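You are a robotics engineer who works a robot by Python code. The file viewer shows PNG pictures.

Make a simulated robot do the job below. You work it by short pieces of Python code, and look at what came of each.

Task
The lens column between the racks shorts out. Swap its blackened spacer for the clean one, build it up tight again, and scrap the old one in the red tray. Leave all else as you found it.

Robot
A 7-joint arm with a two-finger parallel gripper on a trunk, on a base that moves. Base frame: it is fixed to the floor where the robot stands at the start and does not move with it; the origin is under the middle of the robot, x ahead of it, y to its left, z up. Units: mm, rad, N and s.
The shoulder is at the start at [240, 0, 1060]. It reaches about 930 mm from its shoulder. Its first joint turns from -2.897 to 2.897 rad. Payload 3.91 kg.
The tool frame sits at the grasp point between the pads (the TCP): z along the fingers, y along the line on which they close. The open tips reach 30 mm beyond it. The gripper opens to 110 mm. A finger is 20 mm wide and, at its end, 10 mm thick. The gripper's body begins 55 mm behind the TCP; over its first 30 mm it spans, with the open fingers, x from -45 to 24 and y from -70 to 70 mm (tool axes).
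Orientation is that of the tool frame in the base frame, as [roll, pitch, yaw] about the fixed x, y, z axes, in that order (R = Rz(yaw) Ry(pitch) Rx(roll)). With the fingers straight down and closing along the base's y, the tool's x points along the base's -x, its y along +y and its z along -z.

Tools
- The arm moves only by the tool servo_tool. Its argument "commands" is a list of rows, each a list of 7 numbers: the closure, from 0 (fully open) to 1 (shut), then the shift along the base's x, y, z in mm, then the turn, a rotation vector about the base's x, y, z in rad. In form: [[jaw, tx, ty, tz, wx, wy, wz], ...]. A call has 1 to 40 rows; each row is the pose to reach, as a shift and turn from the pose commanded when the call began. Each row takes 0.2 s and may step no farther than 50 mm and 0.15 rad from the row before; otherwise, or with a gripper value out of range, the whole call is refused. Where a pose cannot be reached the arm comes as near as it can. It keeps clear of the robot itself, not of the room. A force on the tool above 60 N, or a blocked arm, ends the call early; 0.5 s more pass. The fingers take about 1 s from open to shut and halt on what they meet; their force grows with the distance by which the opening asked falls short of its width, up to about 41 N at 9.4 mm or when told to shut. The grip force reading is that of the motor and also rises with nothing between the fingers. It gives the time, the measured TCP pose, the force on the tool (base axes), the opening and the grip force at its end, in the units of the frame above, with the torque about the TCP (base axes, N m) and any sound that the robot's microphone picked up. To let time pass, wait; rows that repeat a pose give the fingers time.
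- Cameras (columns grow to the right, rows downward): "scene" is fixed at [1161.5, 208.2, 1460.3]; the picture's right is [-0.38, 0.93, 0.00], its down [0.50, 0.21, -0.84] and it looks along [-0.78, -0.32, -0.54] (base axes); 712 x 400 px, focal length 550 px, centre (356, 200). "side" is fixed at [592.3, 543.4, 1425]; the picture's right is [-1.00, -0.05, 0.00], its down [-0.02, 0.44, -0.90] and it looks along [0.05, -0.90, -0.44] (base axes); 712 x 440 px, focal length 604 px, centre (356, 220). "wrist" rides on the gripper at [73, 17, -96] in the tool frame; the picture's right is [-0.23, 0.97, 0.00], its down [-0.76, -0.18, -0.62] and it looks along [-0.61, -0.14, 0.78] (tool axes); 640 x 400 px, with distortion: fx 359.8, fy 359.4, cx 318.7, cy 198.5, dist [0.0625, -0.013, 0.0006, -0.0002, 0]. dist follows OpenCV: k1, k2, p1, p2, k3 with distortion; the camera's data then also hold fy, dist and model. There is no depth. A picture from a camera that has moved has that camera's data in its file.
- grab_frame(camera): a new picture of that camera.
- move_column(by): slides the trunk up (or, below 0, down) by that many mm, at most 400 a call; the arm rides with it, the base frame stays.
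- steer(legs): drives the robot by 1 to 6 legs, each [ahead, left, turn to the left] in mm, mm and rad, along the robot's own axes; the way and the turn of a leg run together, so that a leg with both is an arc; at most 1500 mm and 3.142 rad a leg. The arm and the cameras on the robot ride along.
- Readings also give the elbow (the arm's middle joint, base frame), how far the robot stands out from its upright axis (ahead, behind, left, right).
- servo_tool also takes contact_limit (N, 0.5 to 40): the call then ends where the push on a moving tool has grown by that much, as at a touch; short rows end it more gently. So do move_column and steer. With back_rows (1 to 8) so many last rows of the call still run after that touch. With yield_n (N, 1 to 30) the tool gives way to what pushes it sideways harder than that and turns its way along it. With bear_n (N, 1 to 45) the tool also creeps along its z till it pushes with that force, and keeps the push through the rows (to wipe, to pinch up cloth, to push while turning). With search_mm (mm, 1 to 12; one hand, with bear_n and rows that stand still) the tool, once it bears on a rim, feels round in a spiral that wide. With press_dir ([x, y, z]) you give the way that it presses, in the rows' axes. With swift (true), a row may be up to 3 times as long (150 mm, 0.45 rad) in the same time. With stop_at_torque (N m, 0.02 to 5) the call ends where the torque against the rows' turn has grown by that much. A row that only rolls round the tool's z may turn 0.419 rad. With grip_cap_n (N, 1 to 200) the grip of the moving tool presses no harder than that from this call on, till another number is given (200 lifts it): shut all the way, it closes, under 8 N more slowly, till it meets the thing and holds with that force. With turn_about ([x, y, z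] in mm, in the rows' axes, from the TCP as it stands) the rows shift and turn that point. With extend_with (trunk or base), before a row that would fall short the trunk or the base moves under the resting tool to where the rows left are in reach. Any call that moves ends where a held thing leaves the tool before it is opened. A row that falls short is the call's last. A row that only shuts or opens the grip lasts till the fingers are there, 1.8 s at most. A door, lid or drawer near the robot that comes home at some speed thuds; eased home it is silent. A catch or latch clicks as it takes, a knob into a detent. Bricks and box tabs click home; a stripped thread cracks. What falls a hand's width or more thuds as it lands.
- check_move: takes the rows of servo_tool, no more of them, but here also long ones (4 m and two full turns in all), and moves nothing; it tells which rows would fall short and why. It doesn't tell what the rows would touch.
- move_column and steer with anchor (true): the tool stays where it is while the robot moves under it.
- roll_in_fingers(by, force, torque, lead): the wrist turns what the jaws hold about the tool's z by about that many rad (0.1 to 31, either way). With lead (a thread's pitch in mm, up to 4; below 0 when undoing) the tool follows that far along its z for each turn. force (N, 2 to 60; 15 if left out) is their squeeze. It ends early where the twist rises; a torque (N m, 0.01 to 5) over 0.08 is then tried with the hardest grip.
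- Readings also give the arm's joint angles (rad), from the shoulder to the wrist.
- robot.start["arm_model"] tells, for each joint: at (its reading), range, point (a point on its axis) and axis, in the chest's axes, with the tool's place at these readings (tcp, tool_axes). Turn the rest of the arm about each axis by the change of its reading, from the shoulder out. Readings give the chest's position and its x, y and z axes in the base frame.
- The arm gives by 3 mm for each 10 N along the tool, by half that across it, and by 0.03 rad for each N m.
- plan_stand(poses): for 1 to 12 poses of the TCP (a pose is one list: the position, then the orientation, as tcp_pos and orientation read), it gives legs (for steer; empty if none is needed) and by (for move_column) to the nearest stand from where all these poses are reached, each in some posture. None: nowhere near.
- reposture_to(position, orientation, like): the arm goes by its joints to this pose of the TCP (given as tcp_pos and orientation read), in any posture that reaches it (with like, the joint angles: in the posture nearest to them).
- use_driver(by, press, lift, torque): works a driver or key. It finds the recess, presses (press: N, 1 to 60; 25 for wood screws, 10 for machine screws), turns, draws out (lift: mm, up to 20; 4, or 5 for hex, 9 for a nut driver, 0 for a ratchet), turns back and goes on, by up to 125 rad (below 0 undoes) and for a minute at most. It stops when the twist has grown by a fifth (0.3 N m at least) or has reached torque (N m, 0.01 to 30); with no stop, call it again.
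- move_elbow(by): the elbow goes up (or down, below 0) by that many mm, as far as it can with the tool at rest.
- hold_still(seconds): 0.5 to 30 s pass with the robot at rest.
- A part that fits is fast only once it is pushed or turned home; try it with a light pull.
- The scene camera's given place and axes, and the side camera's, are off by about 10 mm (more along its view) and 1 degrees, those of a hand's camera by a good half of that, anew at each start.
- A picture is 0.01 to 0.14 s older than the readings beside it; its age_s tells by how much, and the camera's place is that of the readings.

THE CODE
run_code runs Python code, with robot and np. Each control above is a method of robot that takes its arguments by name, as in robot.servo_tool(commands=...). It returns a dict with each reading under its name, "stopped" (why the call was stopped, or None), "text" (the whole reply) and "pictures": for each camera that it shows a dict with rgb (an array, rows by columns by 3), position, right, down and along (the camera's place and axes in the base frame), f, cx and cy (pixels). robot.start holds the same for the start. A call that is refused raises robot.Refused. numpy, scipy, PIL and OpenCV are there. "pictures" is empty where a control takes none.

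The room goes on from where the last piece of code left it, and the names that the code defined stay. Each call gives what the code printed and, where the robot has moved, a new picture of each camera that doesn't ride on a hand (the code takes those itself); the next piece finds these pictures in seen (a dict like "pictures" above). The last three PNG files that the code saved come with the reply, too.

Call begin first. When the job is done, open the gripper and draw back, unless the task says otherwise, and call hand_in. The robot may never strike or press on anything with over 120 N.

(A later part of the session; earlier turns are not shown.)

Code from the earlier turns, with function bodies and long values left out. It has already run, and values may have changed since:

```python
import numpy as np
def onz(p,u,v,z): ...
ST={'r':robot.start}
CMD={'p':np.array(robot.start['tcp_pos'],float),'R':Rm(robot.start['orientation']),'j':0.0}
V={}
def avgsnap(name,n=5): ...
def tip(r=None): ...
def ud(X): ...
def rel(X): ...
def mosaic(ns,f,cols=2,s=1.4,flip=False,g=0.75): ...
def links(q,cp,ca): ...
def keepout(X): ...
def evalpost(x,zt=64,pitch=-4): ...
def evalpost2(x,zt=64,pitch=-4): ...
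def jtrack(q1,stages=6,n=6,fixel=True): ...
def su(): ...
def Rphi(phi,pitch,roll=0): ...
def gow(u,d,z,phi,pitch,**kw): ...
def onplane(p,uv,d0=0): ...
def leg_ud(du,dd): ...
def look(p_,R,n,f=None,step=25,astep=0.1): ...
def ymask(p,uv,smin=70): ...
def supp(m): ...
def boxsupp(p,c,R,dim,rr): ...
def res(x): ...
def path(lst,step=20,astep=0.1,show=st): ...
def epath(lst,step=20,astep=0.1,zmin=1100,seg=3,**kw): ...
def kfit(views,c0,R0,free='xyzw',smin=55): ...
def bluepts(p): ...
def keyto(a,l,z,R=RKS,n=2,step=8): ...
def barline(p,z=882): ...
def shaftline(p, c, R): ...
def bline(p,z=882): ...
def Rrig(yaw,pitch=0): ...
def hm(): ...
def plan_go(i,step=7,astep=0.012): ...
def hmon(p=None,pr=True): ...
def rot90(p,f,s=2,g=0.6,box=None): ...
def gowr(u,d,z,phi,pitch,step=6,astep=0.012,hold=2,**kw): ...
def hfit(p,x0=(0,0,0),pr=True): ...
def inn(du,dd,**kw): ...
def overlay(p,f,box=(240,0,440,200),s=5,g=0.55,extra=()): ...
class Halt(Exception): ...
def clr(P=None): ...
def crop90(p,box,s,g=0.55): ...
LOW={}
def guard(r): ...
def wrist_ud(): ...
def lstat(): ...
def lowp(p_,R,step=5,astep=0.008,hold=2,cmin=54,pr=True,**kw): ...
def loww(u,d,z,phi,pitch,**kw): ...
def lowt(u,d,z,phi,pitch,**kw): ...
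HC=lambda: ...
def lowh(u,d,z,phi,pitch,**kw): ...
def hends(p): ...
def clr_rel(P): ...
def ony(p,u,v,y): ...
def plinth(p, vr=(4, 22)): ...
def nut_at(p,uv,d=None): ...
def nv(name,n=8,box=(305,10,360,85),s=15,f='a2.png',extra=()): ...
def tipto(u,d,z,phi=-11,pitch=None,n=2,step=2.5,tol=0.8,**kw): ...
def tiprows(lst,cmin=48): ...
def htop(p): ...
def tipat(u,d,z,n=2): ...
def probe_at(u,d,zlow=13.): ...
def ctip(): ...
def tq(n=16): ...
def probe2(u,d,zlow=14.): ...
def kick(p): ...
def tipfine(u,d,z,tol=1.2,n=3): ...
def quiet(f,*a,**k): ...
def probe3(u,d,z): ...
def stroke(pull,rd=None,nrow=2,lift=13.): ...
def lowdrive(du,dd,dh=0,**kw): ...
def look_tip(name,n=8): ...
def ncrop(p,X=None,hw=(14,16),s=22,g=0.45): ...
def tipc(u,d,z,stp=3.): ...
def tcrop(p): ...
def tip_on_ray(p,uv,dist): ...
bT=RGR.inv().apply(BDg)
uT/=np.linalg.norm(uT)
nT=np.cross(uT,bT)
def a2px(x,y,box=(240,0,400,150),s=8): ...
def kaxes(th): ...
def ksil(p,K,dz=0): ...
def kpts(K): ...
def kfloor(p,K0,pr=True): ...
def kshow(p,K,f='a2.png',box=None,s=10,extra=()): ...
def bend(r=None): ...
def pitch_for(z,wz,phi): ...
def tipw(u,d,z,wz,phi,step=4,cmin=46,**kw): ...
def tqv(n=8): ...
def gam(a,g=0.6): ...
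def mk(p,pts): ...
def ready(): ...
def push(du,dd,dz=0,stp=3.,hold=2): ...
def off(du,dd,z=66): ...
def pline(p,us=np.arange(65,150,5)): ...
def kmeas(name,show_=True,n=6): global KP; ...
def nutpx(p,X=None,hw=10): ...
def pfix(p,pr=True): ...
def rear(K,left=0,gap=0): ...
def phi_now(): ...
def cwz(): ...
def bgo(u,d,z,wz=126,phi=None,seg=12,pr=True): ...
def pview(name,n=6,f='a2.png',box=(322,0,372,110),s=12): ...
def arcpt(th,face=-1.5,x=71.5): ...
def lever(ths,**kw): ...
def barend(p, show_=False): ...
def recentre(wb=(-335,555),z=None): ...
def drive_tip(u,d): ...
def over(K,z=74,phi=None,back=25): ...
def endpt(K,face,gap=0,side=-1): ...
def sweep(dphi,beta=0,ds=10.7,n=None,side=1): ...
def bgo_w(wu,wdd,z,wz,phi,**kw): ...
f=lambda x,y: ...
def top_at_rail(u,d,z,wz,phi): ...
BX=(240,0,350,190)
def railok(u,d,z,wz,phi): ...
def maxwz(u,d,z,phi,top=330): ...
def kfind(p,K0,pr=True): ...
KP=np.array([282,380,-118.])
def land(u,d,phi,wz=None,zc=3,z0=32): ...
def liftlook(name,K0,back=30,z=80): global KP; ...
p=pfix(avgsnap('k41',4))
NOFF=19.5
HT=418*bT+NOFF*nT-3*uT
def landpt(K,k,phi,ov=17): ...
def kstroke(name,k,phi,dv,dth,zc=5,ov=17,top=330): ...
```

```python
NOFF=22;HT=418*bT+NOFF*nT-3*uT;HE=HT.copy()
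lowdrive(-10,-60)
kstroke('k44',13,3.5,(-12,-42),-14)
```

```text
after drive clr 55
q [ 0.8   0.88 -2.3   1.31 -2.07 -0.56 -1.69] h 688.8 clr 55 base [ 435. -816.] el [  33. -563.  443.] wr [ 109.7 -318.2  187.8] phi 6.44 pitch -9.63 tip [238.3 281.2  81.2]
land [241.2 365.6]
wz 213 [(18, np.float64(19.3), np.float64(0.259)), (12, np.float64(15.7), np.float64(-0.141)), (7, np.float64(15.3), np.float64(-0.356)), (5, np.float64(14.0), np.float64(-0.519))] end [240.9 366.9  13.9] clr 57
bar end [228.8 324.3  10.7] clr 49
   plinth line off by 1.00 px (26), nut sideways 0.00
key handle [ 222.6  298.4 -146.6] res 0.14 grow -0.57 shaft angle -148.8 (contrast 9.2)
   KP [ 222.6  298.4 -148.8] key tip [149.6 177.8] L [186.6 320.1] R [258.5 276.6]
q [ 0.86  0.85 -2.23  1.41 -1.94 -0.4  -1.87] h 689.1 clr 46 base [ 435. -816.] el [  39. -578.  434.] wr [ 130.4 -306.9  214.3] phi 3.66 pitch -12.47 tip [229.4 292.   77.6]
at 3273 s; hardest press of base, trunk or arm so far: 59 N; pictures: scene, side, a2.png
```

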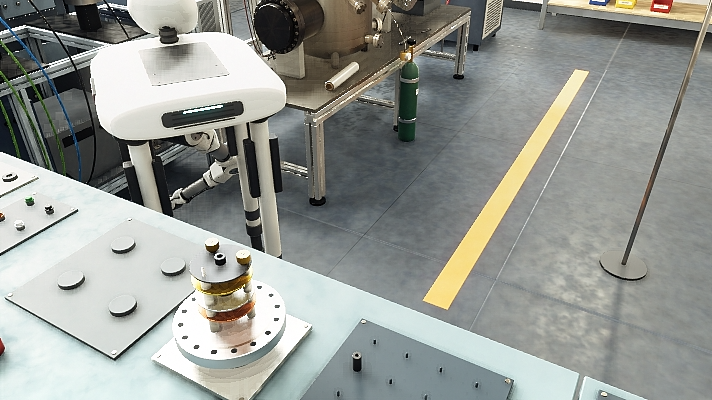

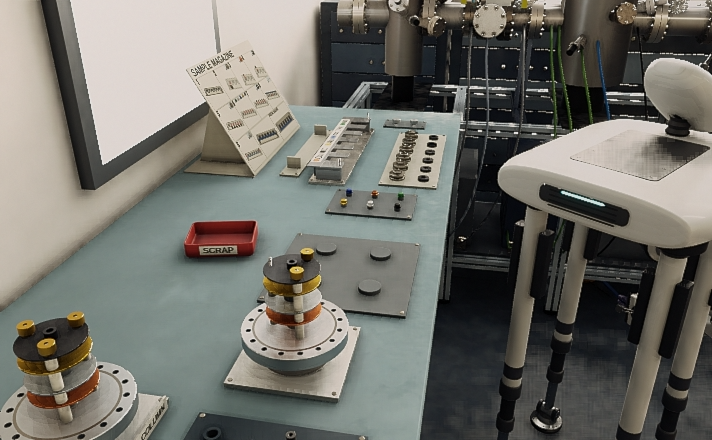

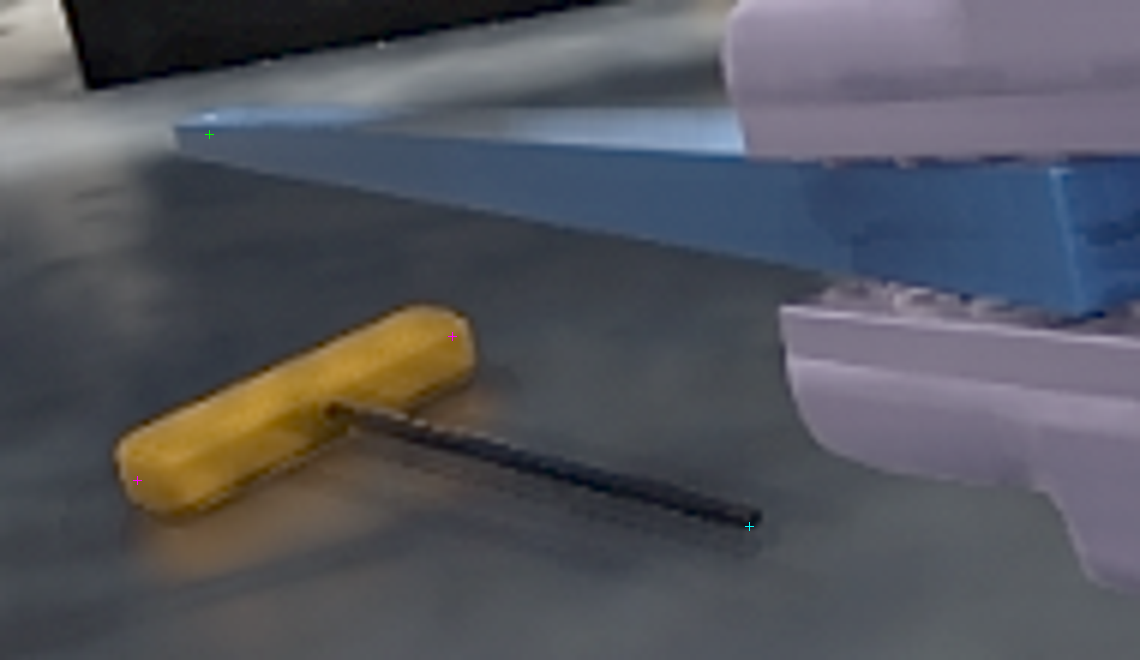

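```python
def colup(by):
    r=robot.move_column(by=by);guard(r);CMD['p']=CMD['p']+[0,0,by];ST['r']=r;LOW['p']=rel(CMD['p']);lstat()
colup(25)
bgo(235,315,60,236,2.5)
if clr()>=49: lowdrive(0,-60)
```

```text
q [ 0.86  0.85 -2.23  1.42 -1.93 -0.42 -1.88] h 711.6 clr 61 base [ 435. -816.] el [  38. -579.  458.] wr [ 131.6 -307.9  237.4] phi 3.56 pitch -11.76 tip [229.7 292.8 108.1]
min clr 50
q [ 0.79  0.77 -2.12  1.35 -1.87 -0.29 -1.96] h 711.7 clr 50 base [ 435. -816.] el [  61. -561.  441.] wr [ 148.6 -274.9  235.4] phi 2.46 pitch -16.04 tip [234.7 316.4  61.4]
after drive clr 47
q [ 0.76  0.78 -2.11  1.33 -1.87 -0.3  -1.94] h 711.5 clr 50 base [ 431. -871.] el [  58. -613.  444.] wr [ 145.  -331.2  234.9] phi 2.48 pitch -16.11 tip [231.3 259.9  60.3]
at 3279 s; hardest press of base, trunk or arm so far: 59 N; pictures: scene, side
```

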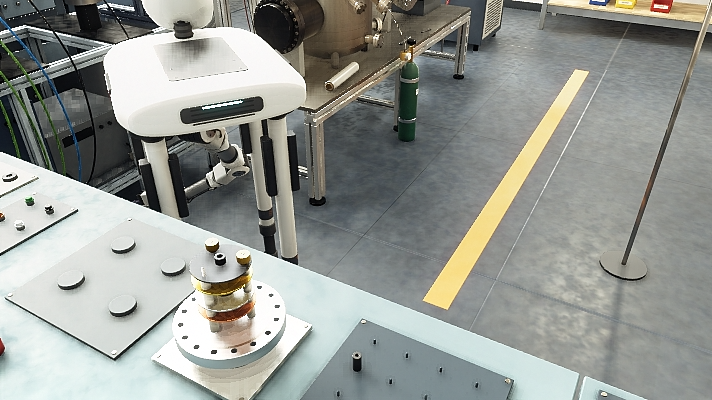

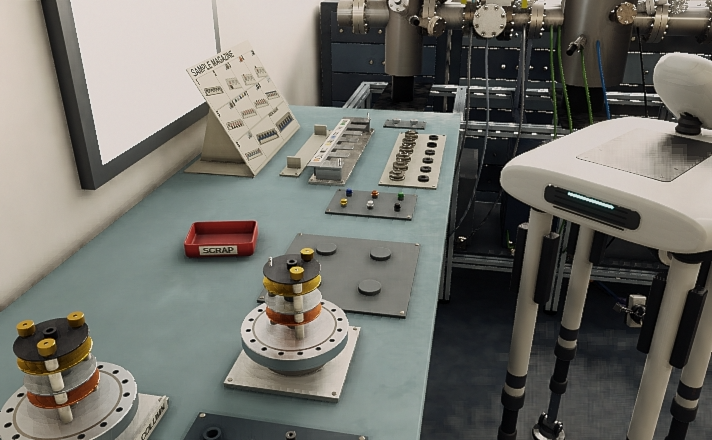

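```python
NOFF=23;HT=418*bT+NOFF*nT-3*uT;HE=HT.copy()
E=landpt(KP,7,2.5,18);print(E,maxwz(E[0],E[1],5,2.5))
land(E[0],E[1],2.5,wz=min(240,maxwz(E[0],E[1],5,2.5)),zc=5);lstat()
p=pfix(avgsnap('k45',4));kshow(p,KP,f='a1.png',extra=[(tip(),(0,255,0))],box=BX,s=6)
```

```text
[228.94505468 325.21844815] 273
wz 240 [(18, np.float64(20.0), np.float64(0.259)), (12, np.float64(14.4), np.float64(-0.041)), (7, np.float64(12.3), np.float64(-0.351)), (5, np.float64(9.8), np.float64(-0.58))] end [231.1 327.4   9.7] clr 80
q [ 0.39  0.85 -1.97  1.03 -1.83 -0.27 -1.74] h 711.5 clr 80 base [ 431. -871.] el [  82. -521.  464.] wr [ 143.9 -245.8  236. ] phi 2.55 pitch -21.14 tip [231.1 327.4   9.7]
   plinth line off by 0.82 px (26), nut sideways 0.00
at 3290 s; hardest press of base, trunk or arm so far: 59 N; pictures: scene, side, a1.png
```

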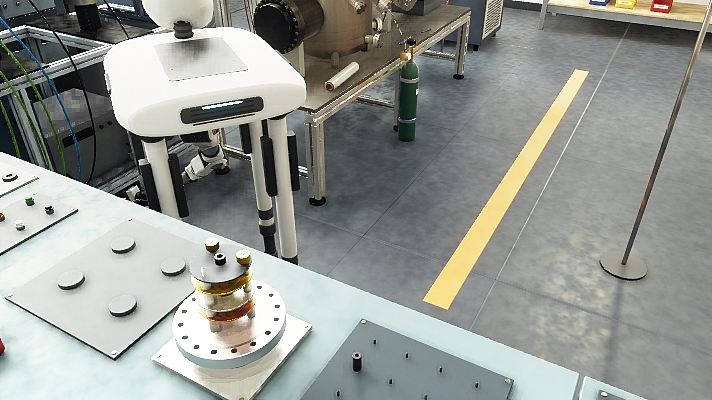

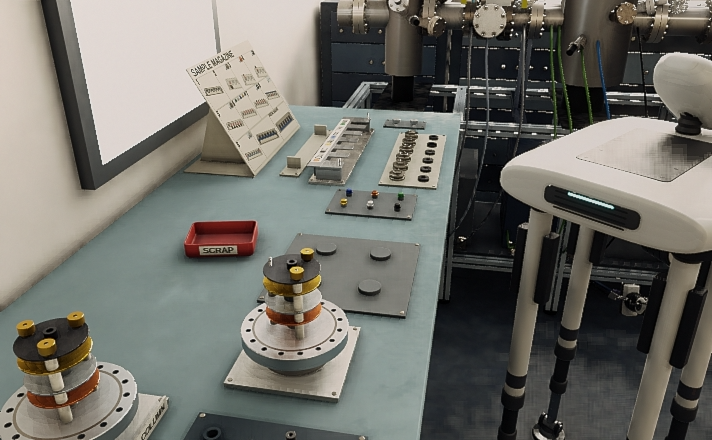

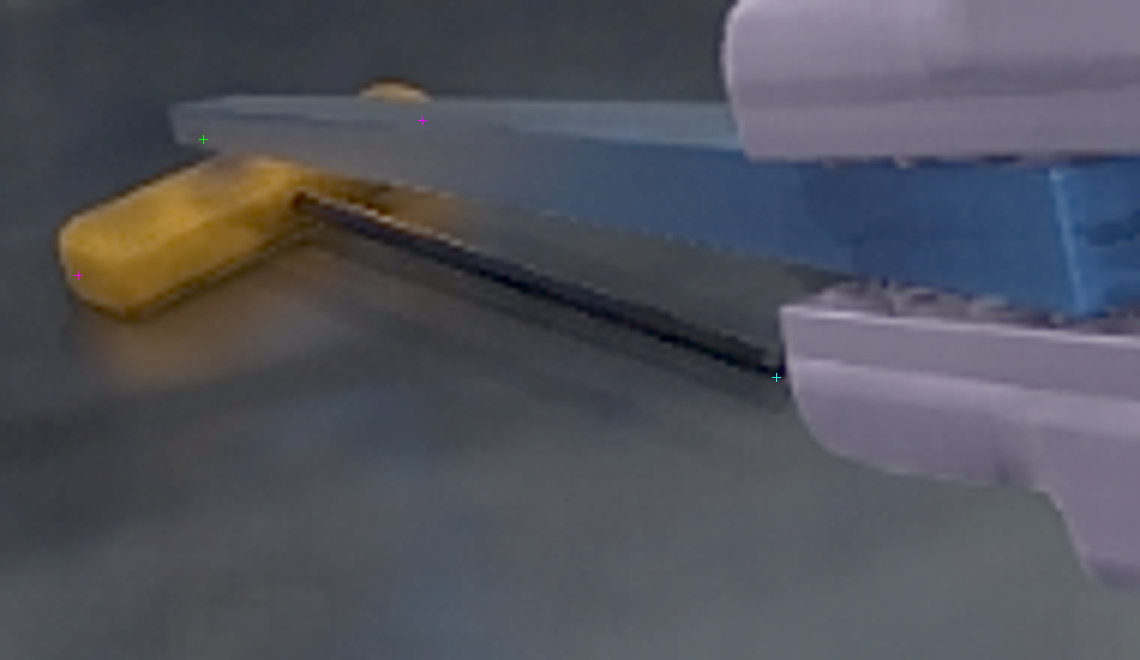

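```python
def basedrag(du,dd,name):
    global KP
    t0=ud(tip());lowdrive(du,dd,contact_limit=12);t1=ud(tip());KP=KP+np.array([*(t1-t0)[:2],0])
    p=avgsnap(name,4);kshow(p,KP,f='a1.png',extra=[(tip(),(0,255,0))],box=BX,s=6);print(tqv(2),KP.round(1))
basedrag(-8,-90,'k46')
```

```text
after drive clr 84
q [ 0.42  0.83 -1.94  1.06 -1.82 -0.23 -1.81] h 712.4 clr 79 base [ 428. -965.] el [  76. -619.  459.] wr [ 141.8 -337.9  240.2] phi 2.52 pitch -21.71 tip [228.6 233.    8.1]
[-0.563 -0.045  0.517] [ 220.1  204.  -148.8]
at 3295 s; hardest press of base, trunk or arm so far: 59 N; pictures: scene, side, a1.png
```

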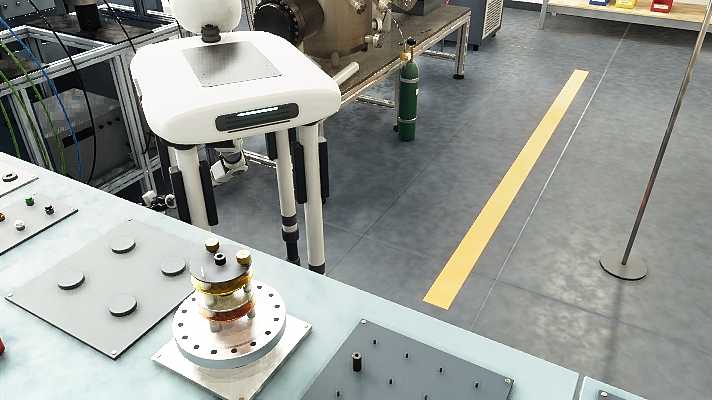

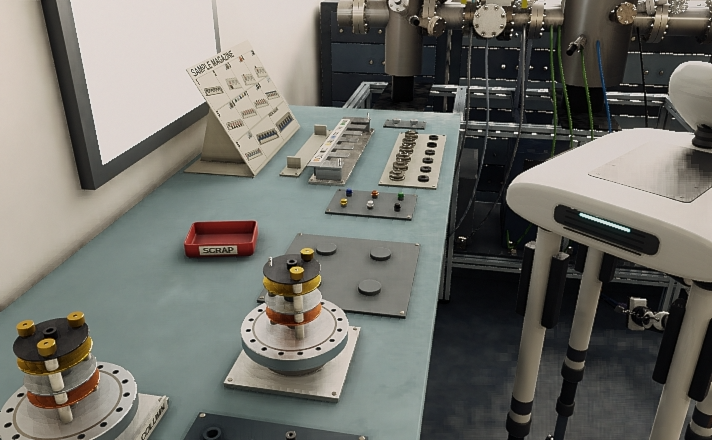

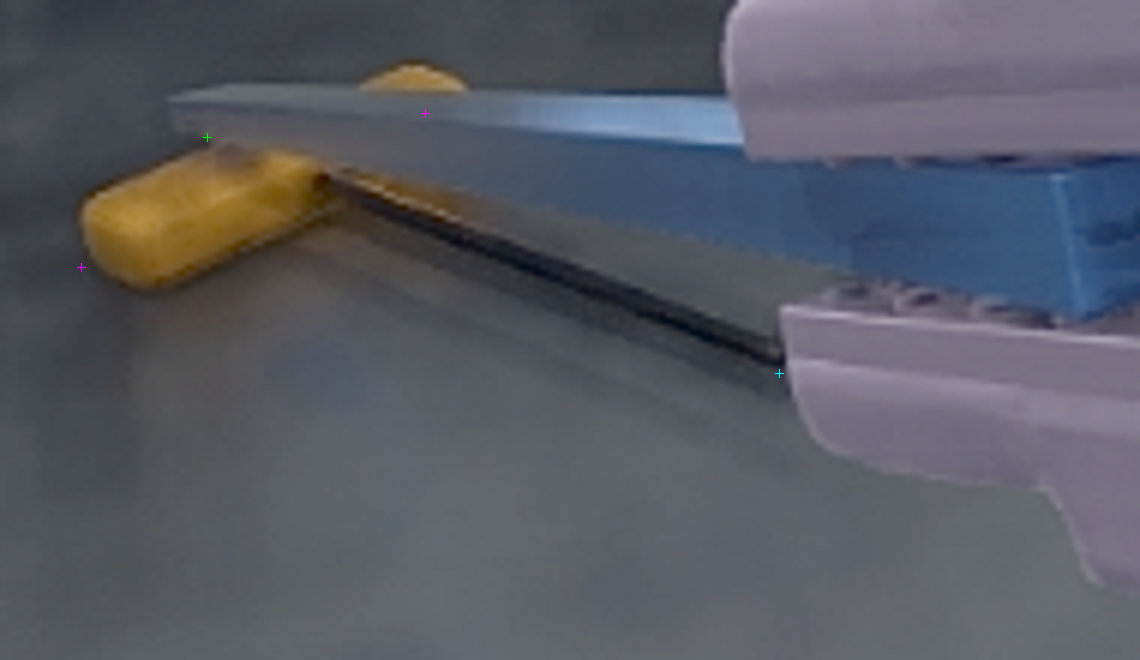

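```python
KP=np.array([219,212,-150.])
liftlook('k47',KP,back=15,z=85)
E=landpt(KP,9,2.5,22);print(E)
land(E[0],E[1],2.5,wz=255,zc=5);lstat()
basedrag(-15,-120,'k48')
```

```text
plinth line off by 0.55 px (26), nut sideways 0.00
key handle [ 214.7  206.9 -148.9] res 0.17 grow -0.55 shaft angle -150.4 (contrast 12.1)
   KP [ 214.7  206.9 -150.4] key tip [145.1  84.3] L [178.2 227.6] R [251.2 186.1]
q [ 0.6   0.81 -2.02  1.22 -1.87 -0.34 -1.86] h 712.4 clr 69 base [ 428. -965.] el [  57. -661.  453.] wr [ 139.7 -379.7  240.9] phi 2.62 pitch -14.19 tip [228.7 216.6  86.3]
[219.49547912 238.59914418]
wz 255 [(18, np.float64(16.5), np.float64(0.223)), (12, np.float64(11.8), np.float64(0.239)), (7, np.float64(9.5), np.float64(-0.246)), (5, np.float64(9.6), np.float64(-0.435))] end [220.8 239.9   9.6] clr 87
q [ 0.4   0.86 -1.92  1.06 -1.8  -0.19 -1.8 ] h 712.4 clr 87 base [ 428. -965.] el [  71. -611.  468.] wr [ 133.6 -325.2  255.4] phi 2.59 pitch -23.07 tip [220.8 239.9   9.6]
after drive clr 84
q [ 0.39  0.87 -1.94  1.04 -1.8  -0.21 -1.77] h 711.3 clr 85 base [  410. -1084.] el [  56. -730.  469.] wr [ 115.2 -447.4  253.2] phi 2.18 pitch -22.75 tip [198.4 119.7  10.7]
[-0.326  0.13   0.117] [ 192.4   86.6 -150.4]
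at 3318 s; hardest press of base, trunk or arm so far: 59 N; pictures: scene, side, a2.png, a1.png
```

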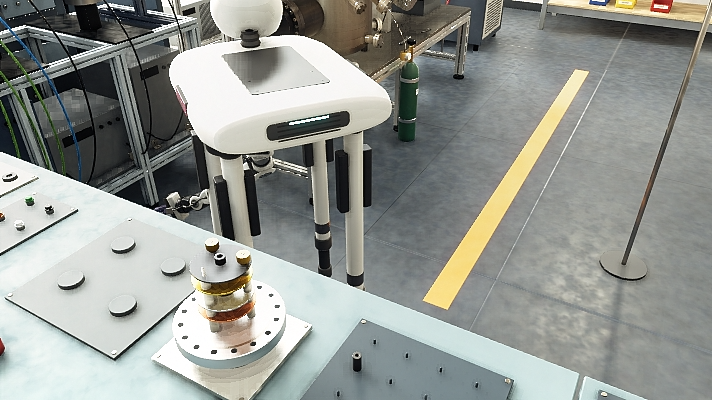

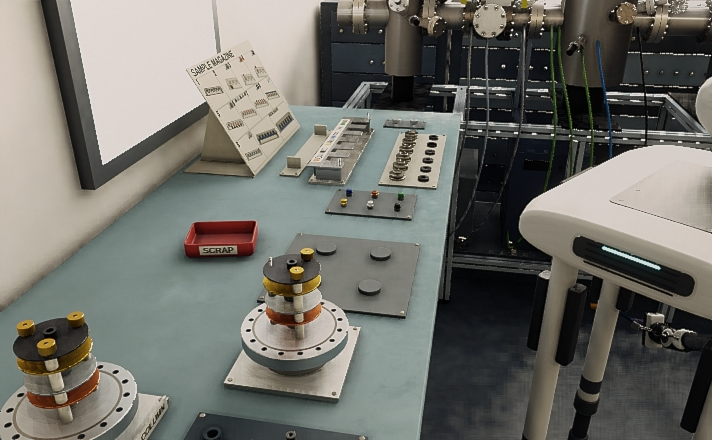

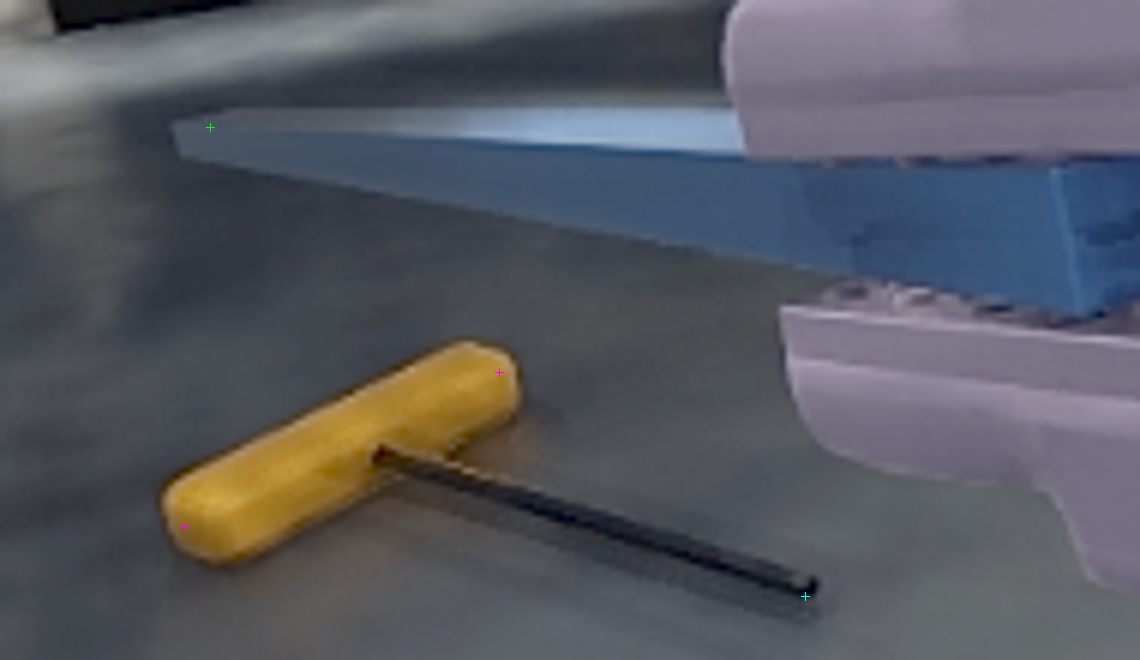

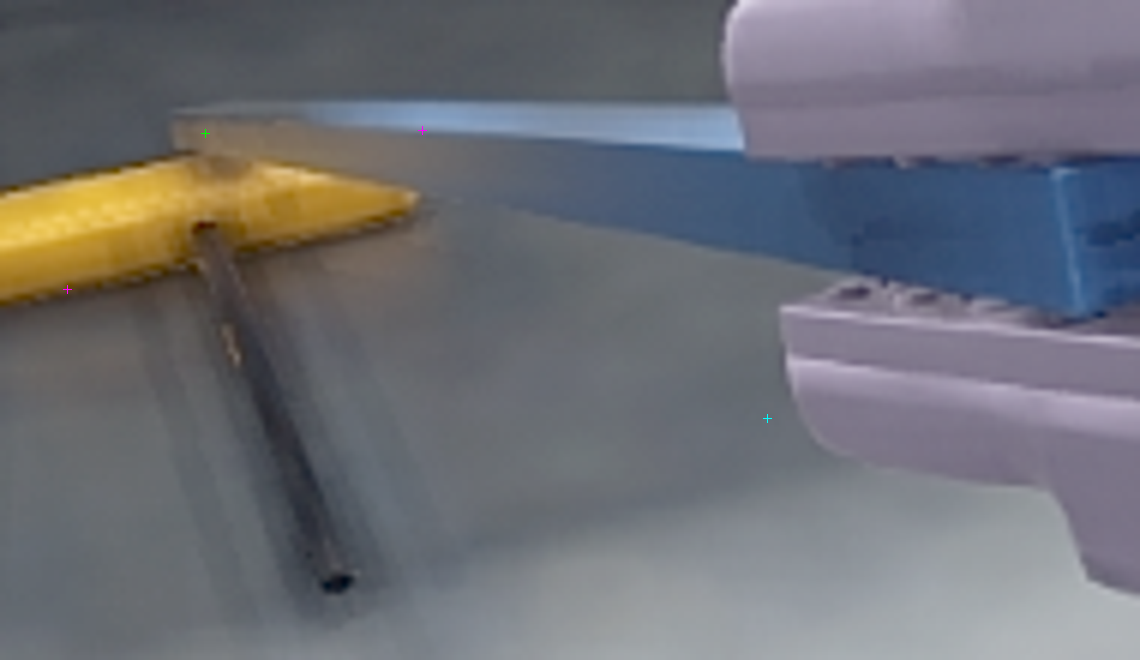

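```python
KP=np.array([203,88,-177.]);BX=(240,0,350,190)
basedrag(-10,-150,'k49');rot90(V['k49'],'a2.png',s=2)
```

```text
after drive clr 85
q [ 0.42  0.83 -1.89  1.07 -1.78 -0.17 -1.85] h 710.9 clr 80 base [  404. -1238.] el [  50. -890.  461.] wr [ 109.8 -598.7  255. ] phi 1.71 pitch -23.12 tip [188.2 -32.5   8.7]
[-0.263 -0.24  -0.007] [ 192.8  -64.2 -177. ]
at 3324 s; hardest press of base, trunk or arm so far: 59 N; pictures: scene, side, a1.png, a2.png
```

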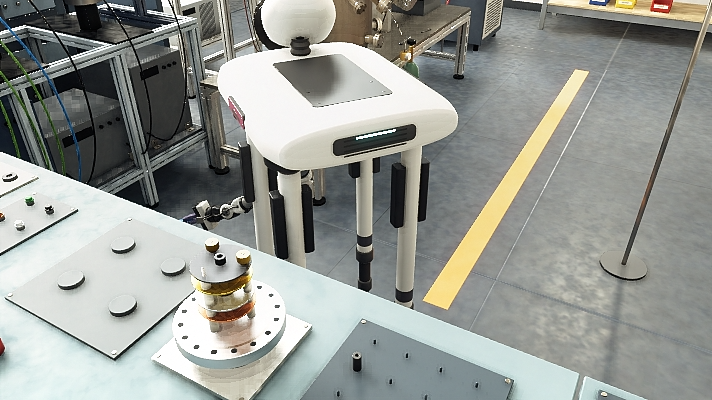

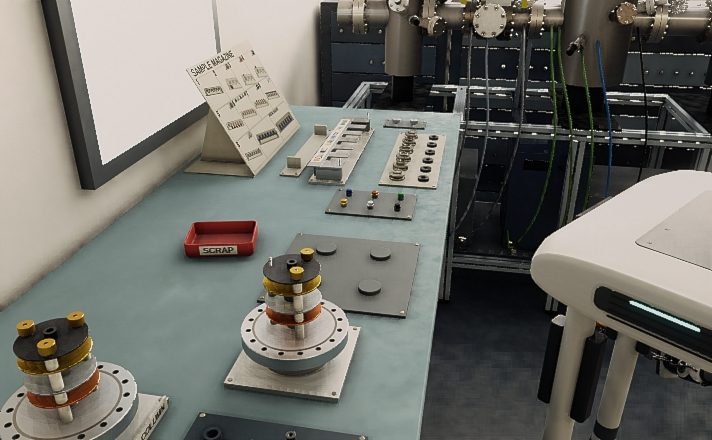

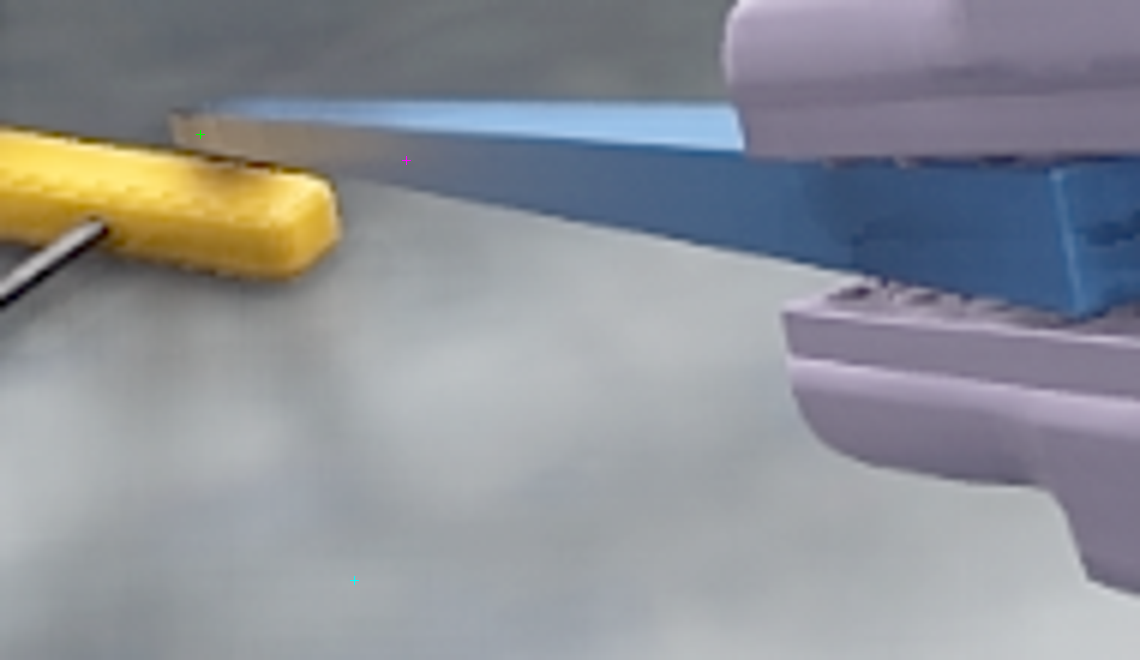

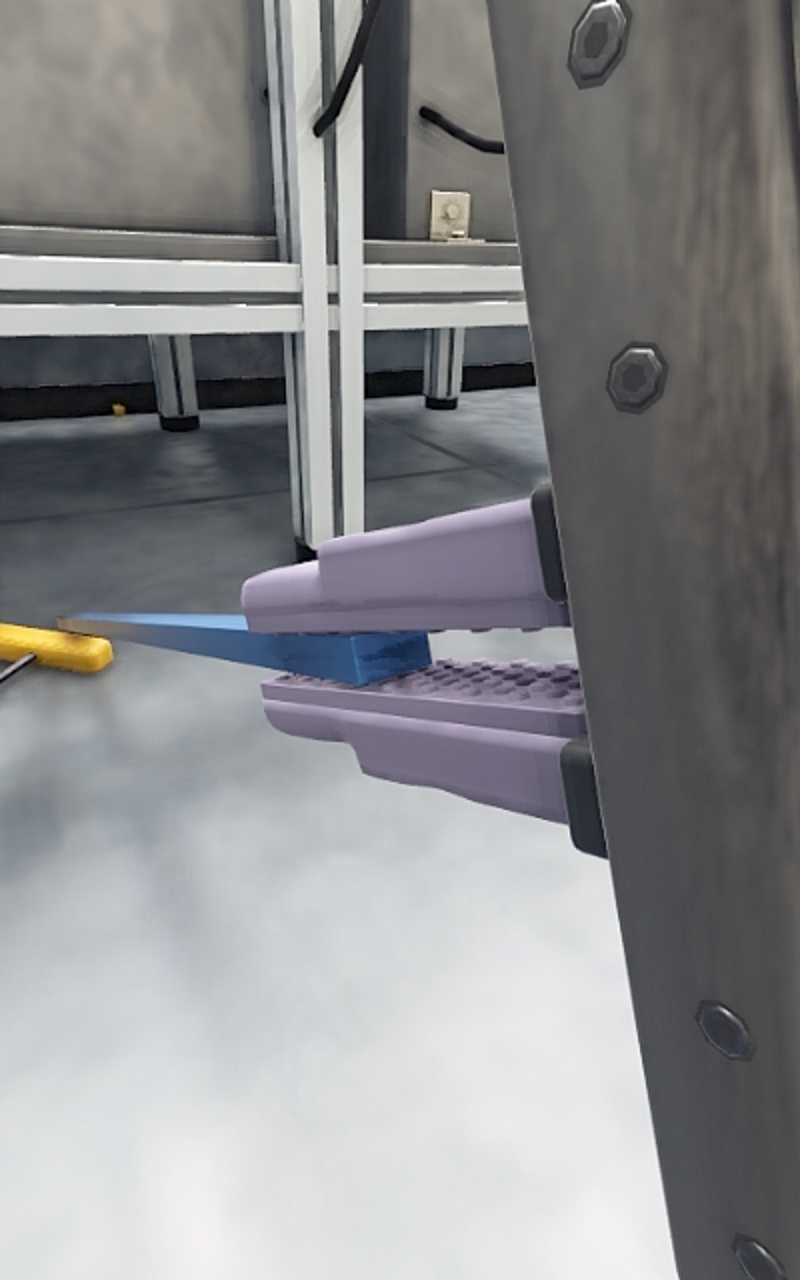

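```python
p=V['k49'];print(ud(onz(p,*a2px(105,228,BX,6),8)),ud(onz(p,*a2px(315,228,BX,6),8)))
c=ctip();quiet(tipc,c[0],c[1]+1,30);bgo(c[0]+45,c[1]-5,75,cwz(),phi_now()+3,seg=25,pr=False)
KP=np.array([215,-52,-203.]);p=avgsnap('k50',4);K,ths=kfloor(p,KP);K,ths=kfloor(p,(K[0],K[1],ths));KP=np.array([K[0],K[1],ths]);kshow(p,KP,box=BX,s=6,extra=[(tip(),(0,255,0))]);lstat()
```

```text
[209.92833789 -66.67040537   8.        ] [172.92968561 -84.53628709   8.        ]
key handle [ 205.7  -55.4 -225.8] res 0.25 grow 0.03 shaft angle -220.8 (contrast 30.6)
key handle [ 205.7  -55.4 -225.8] res 0.25 grow 0.03 shaft angle -220.8 (contrast 30.6)
q [ 0.5   0.85 -1.99  1.19 -1.85 -0.29 -1.82] h 711.1 clr 81 base [  404. -1238.] el [  35. -907.  463.] wr [ 119.9 -622.9  255.3] phi 5.23 pitch -16.67 tip [235.3 -38.6  74.7]
at 3331 s; hardest press of base, trunk or arm so far: 59 N; pictures: scene, side, a2.png
```

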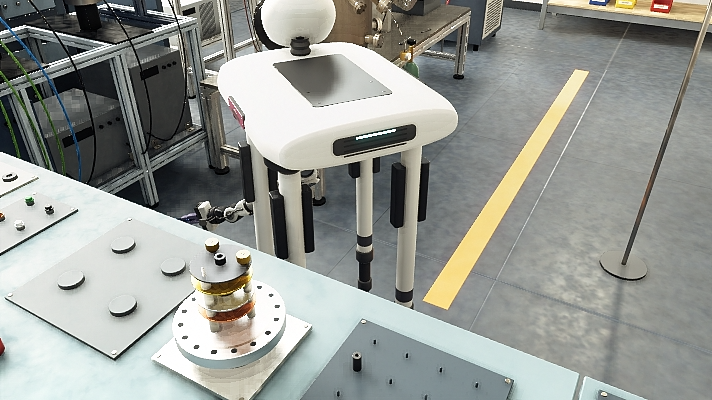

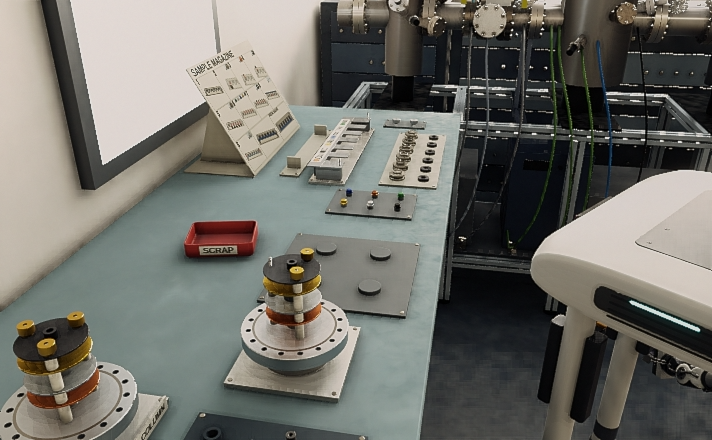

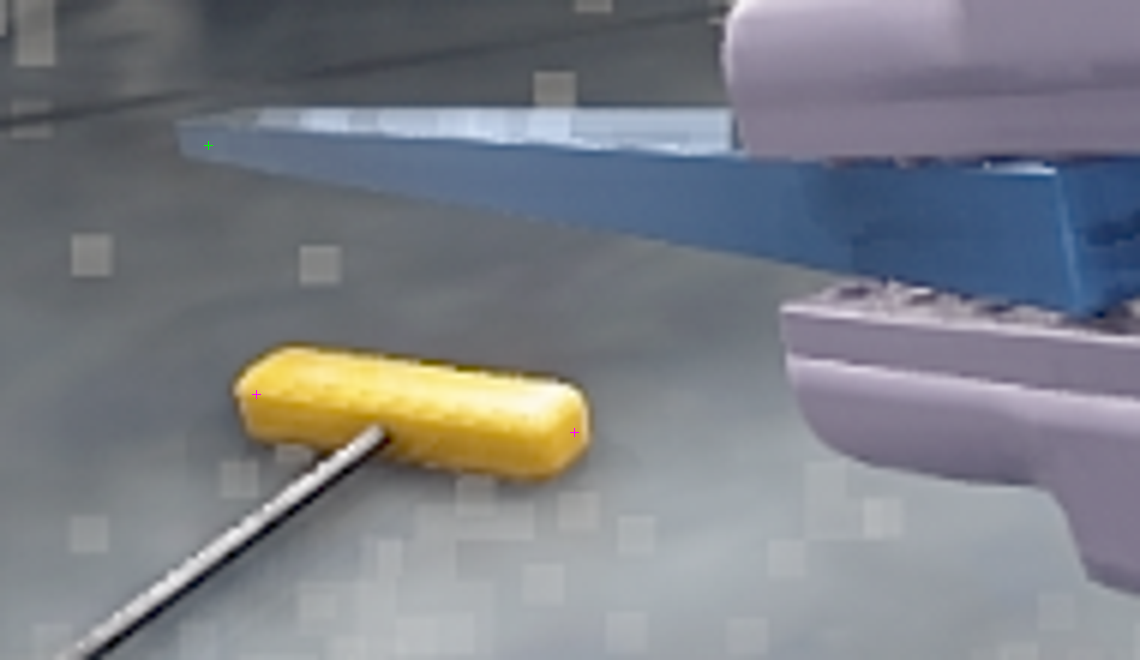

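```python
KP[2]=-222
E=landpt(KP,-10,3,22);print(E)
land(E[0],E[1],3,wz=255,zc=6)
basedrag(-5,-70,'k51')
lowdrive(-5,-10,contact_limit=12)
p=avgsnap('k52',4);kshow(p,KP,box=BX,s=6,extra=[(tip(),(0,255,0))])
```

```text
[203.81536848 -20.9014461 ]
wz 255 [(18, np.float64(19.0), np.float64(0.231)), (12, np.float64(13.2), np.float64(0.269)), (7, np.float64(9.4), np.float64(0.059)), (6, np.float64(9.4), np.float64(0.047))] end [204.  -19.4   9.4] clr 92
after drive clr 91
q [ 0.32  0.9  -1.96  1.   -1.8  -0.23 -1.69] h 711.7 clr 95 base [  399. -1308.] el [  50. -932.  478.] wr [ 106.6 -653.2  254.9] phi 2.96 pitch -23.19 tip [197.4 -89.    8.3]
[0.229 0.01  0.261] [ 199.1 -125.  -222. ]
after drive clr 95
q [ 0.33  0.9  -1.95  1.   -1.8  -0.23 -1.7 ] h 711.0 clr 94 base [  394. -1319.] el [  44. -946.  476.] wr [ 102.4 -664.5  253.3] phi 2.96 pitch -23.19 tip [ 193.3 -100.3    6.7]
at 3346 s; hardest press of base, trunk or arm so far: 59 N; pictures: scene, side, a1.png, a2.png
```

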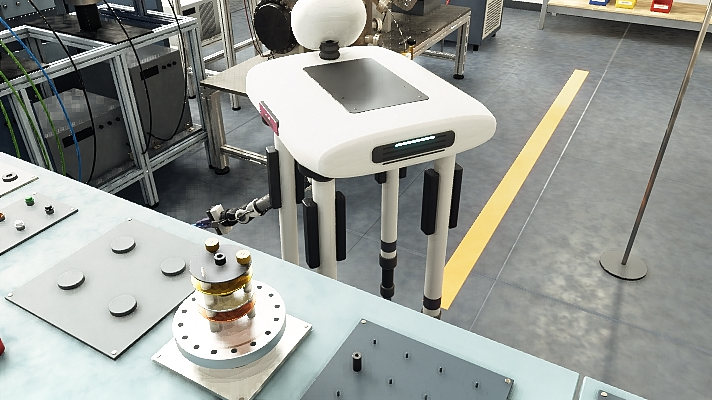

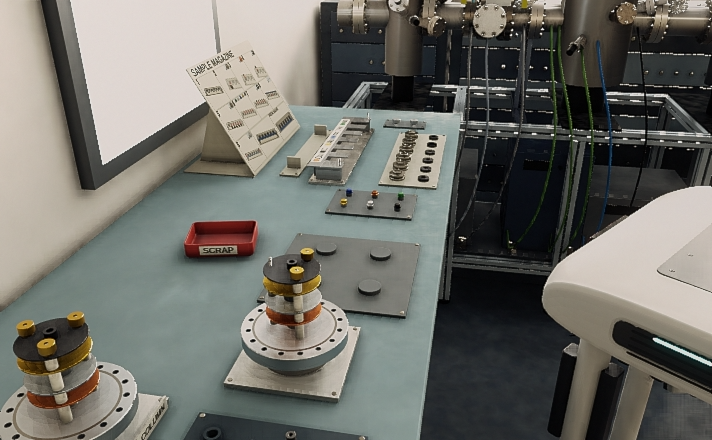

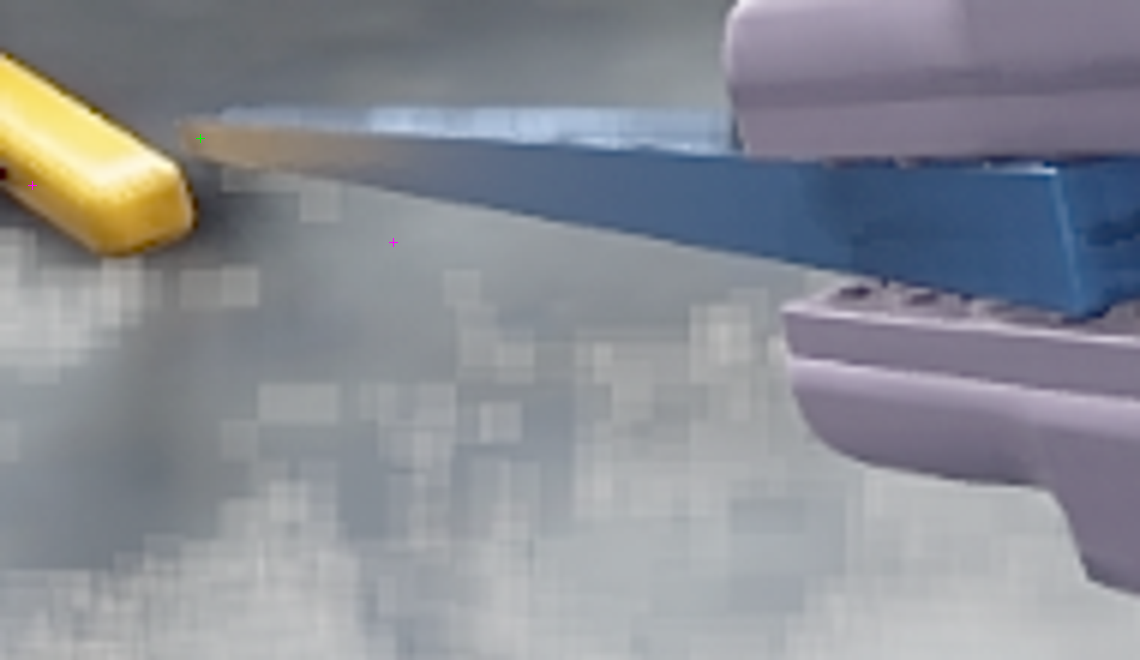

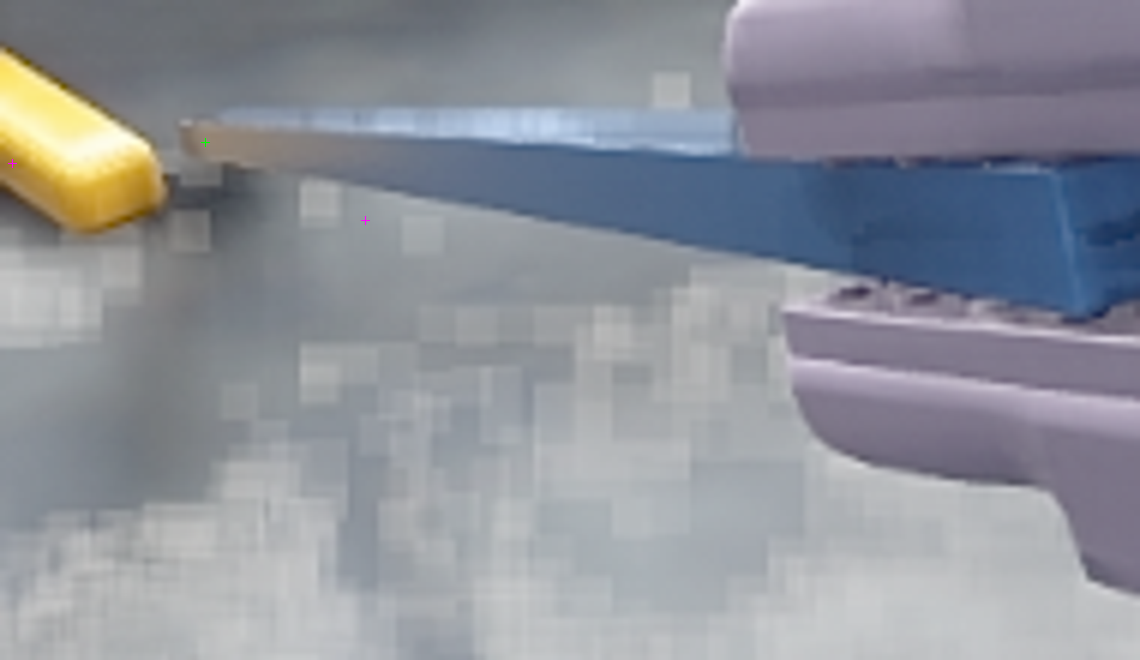

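```python
c=ctip();quiet(tipc,c[0],c[1],32);bgo(c[0]+95,c[1]+10,85,cwz(),phi_now()+8,seg=25,pr=False)
KP=np.array([228,-85,-265.]);p=avgsnap('k53',4);K,ths=kfloor(p,KP);K,ths=kfloor(p,(K[0],K[1],ths));KP=np.array([K[0],K[1],ths]);kshow(p,KP,box=(240,0,400,190),s=6,extra=[(tip(),(0,255,0))]);lstat();rot90(p,'a1.png')
```

```text
key handle [ 226.6  -78.2 -249. ] res 0.23 grow -0.16 shaft angle -245.5 (contrast 42.7)
key handle [ 226.6  -78.2 -249. ] res 0.23 grow -0.16 shaft angle -245.5 (contrast 42.7)
q [ 0.28  0.96 -2.07  1.03 -1.92 -0.41 -1.54] h 711.0 clr 107 base [  394. -1319.] el [  41. -930.  492.] wr [ 114.6 -665.8  254.3] phi 10.78 pitch -15.67 tip [286.5 -92.3  84. ]
at 3356 s; hardest press of base, trunk or arm so far: 59 N; pictures: scene, side, a2.png, a1.png
```

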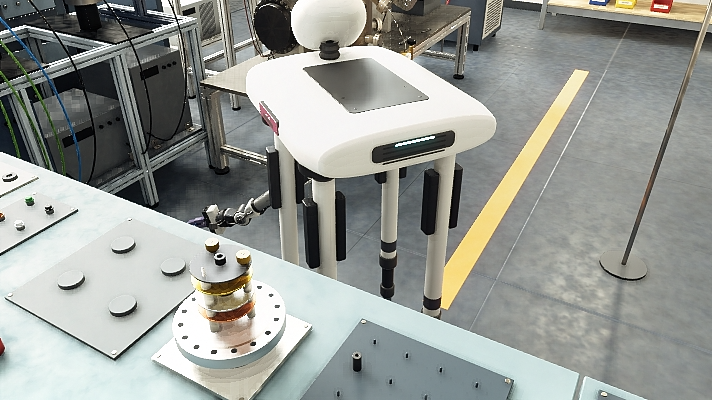

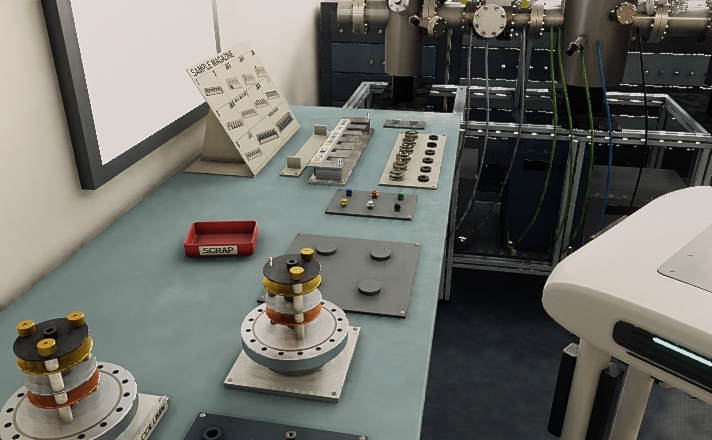

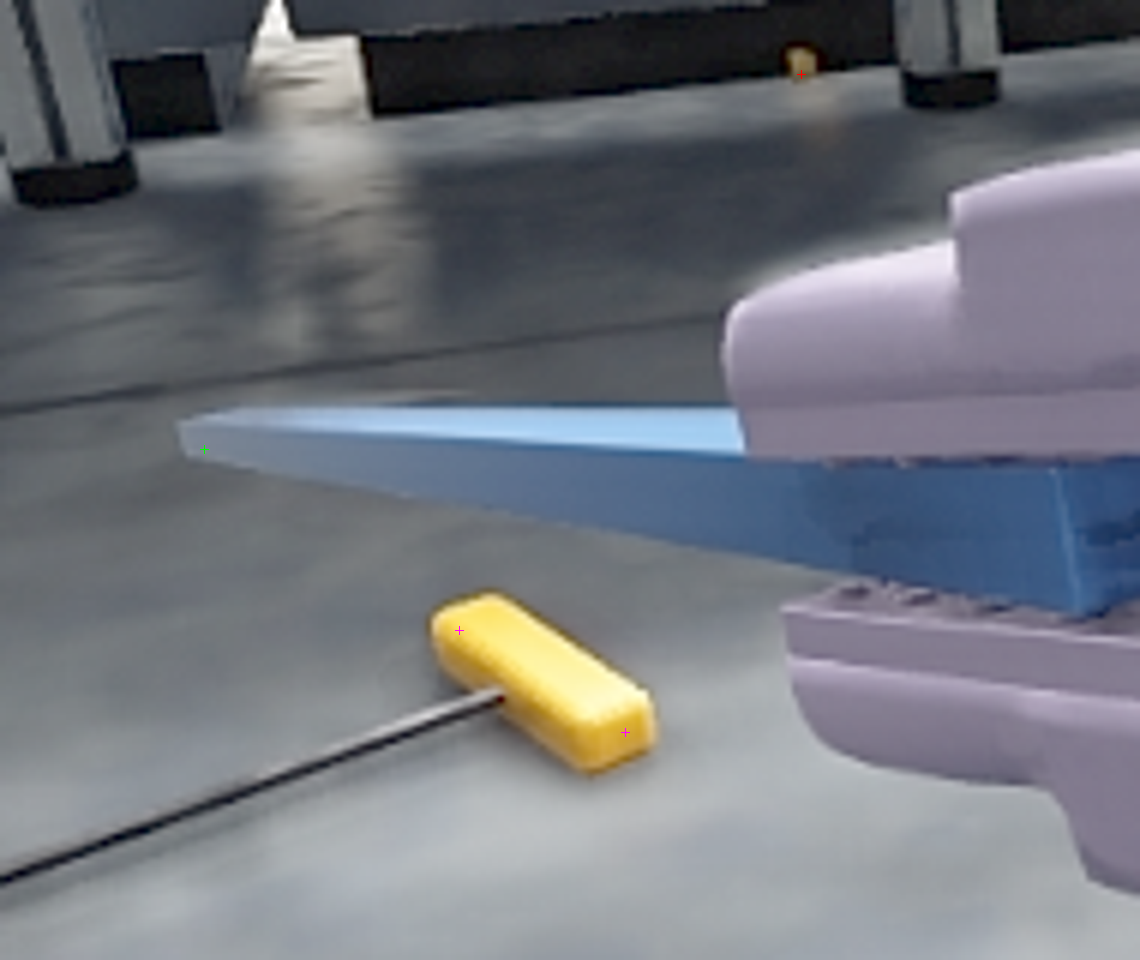

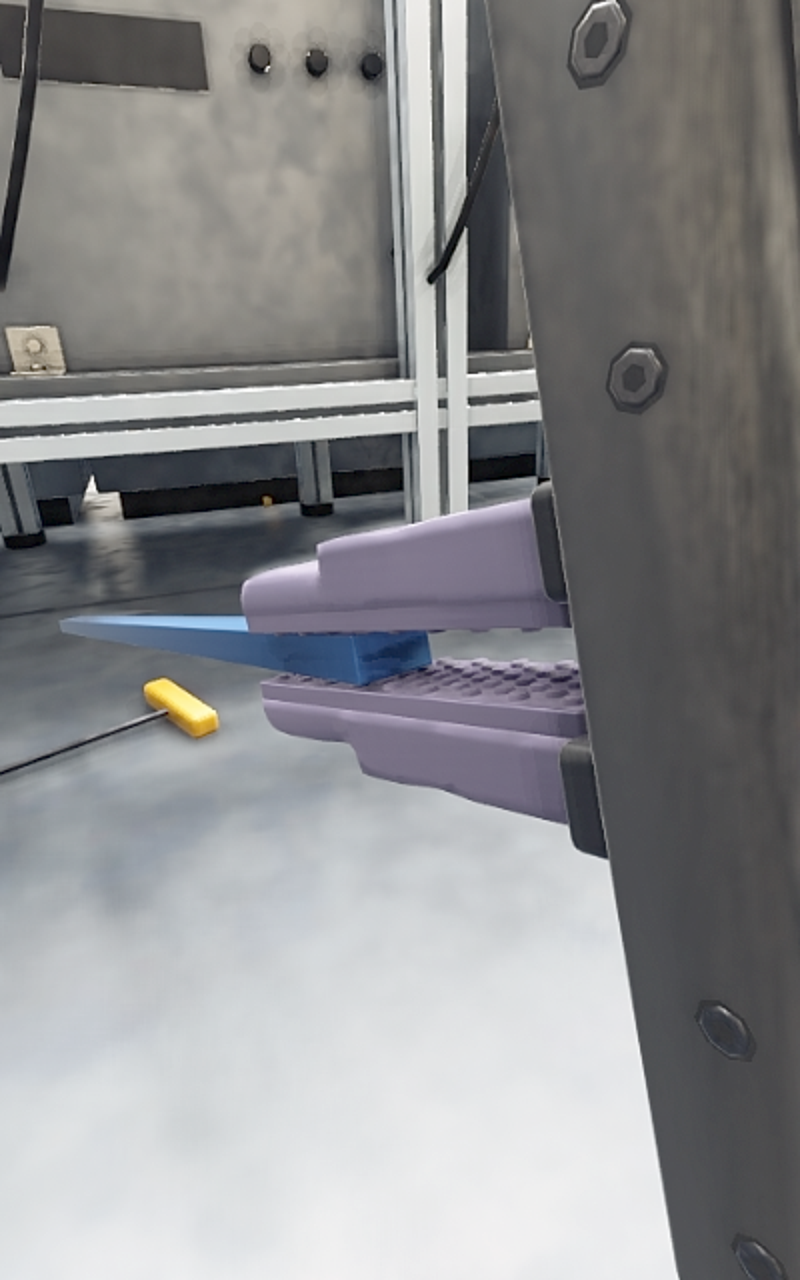

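```python
land(257,-68,7,wz=265,zc=4)
push(-28,-50,0,stp=4)
p=avgsnap('k54',4);kshow(p,KP,box=BX,s=6,extra=[(tip(),(0,255,0))]);lstat()
```

```text
wz 265 [(18, np.float64(18.6), np.float64(0.25)), (12, np.float64(12.5), np.float64(0.22)), (7, np.float64(4.2), np.float64(0.24)), (4, np.float64(3.4), np.float64(0.24))] end [256.1 -66.8   3.4] clr 113
bar end [ 231.2 -115.9    7.1] clr 105
q [ 0.34  0.96 -2.03  1.06 -1.84 -0.23 -1.61] h 711.0 clr 105 base [  394. -1319.] el [  32. -941.  490.] wr [ 101.7 -668.   263.5] phi 6.97 pitch -24.16 tip [ 231.2 -115.9    7.1]
at 3372 s; hardest press of base, trunk or arm so far: 59 N; pictures: scene, side, a2.png
```

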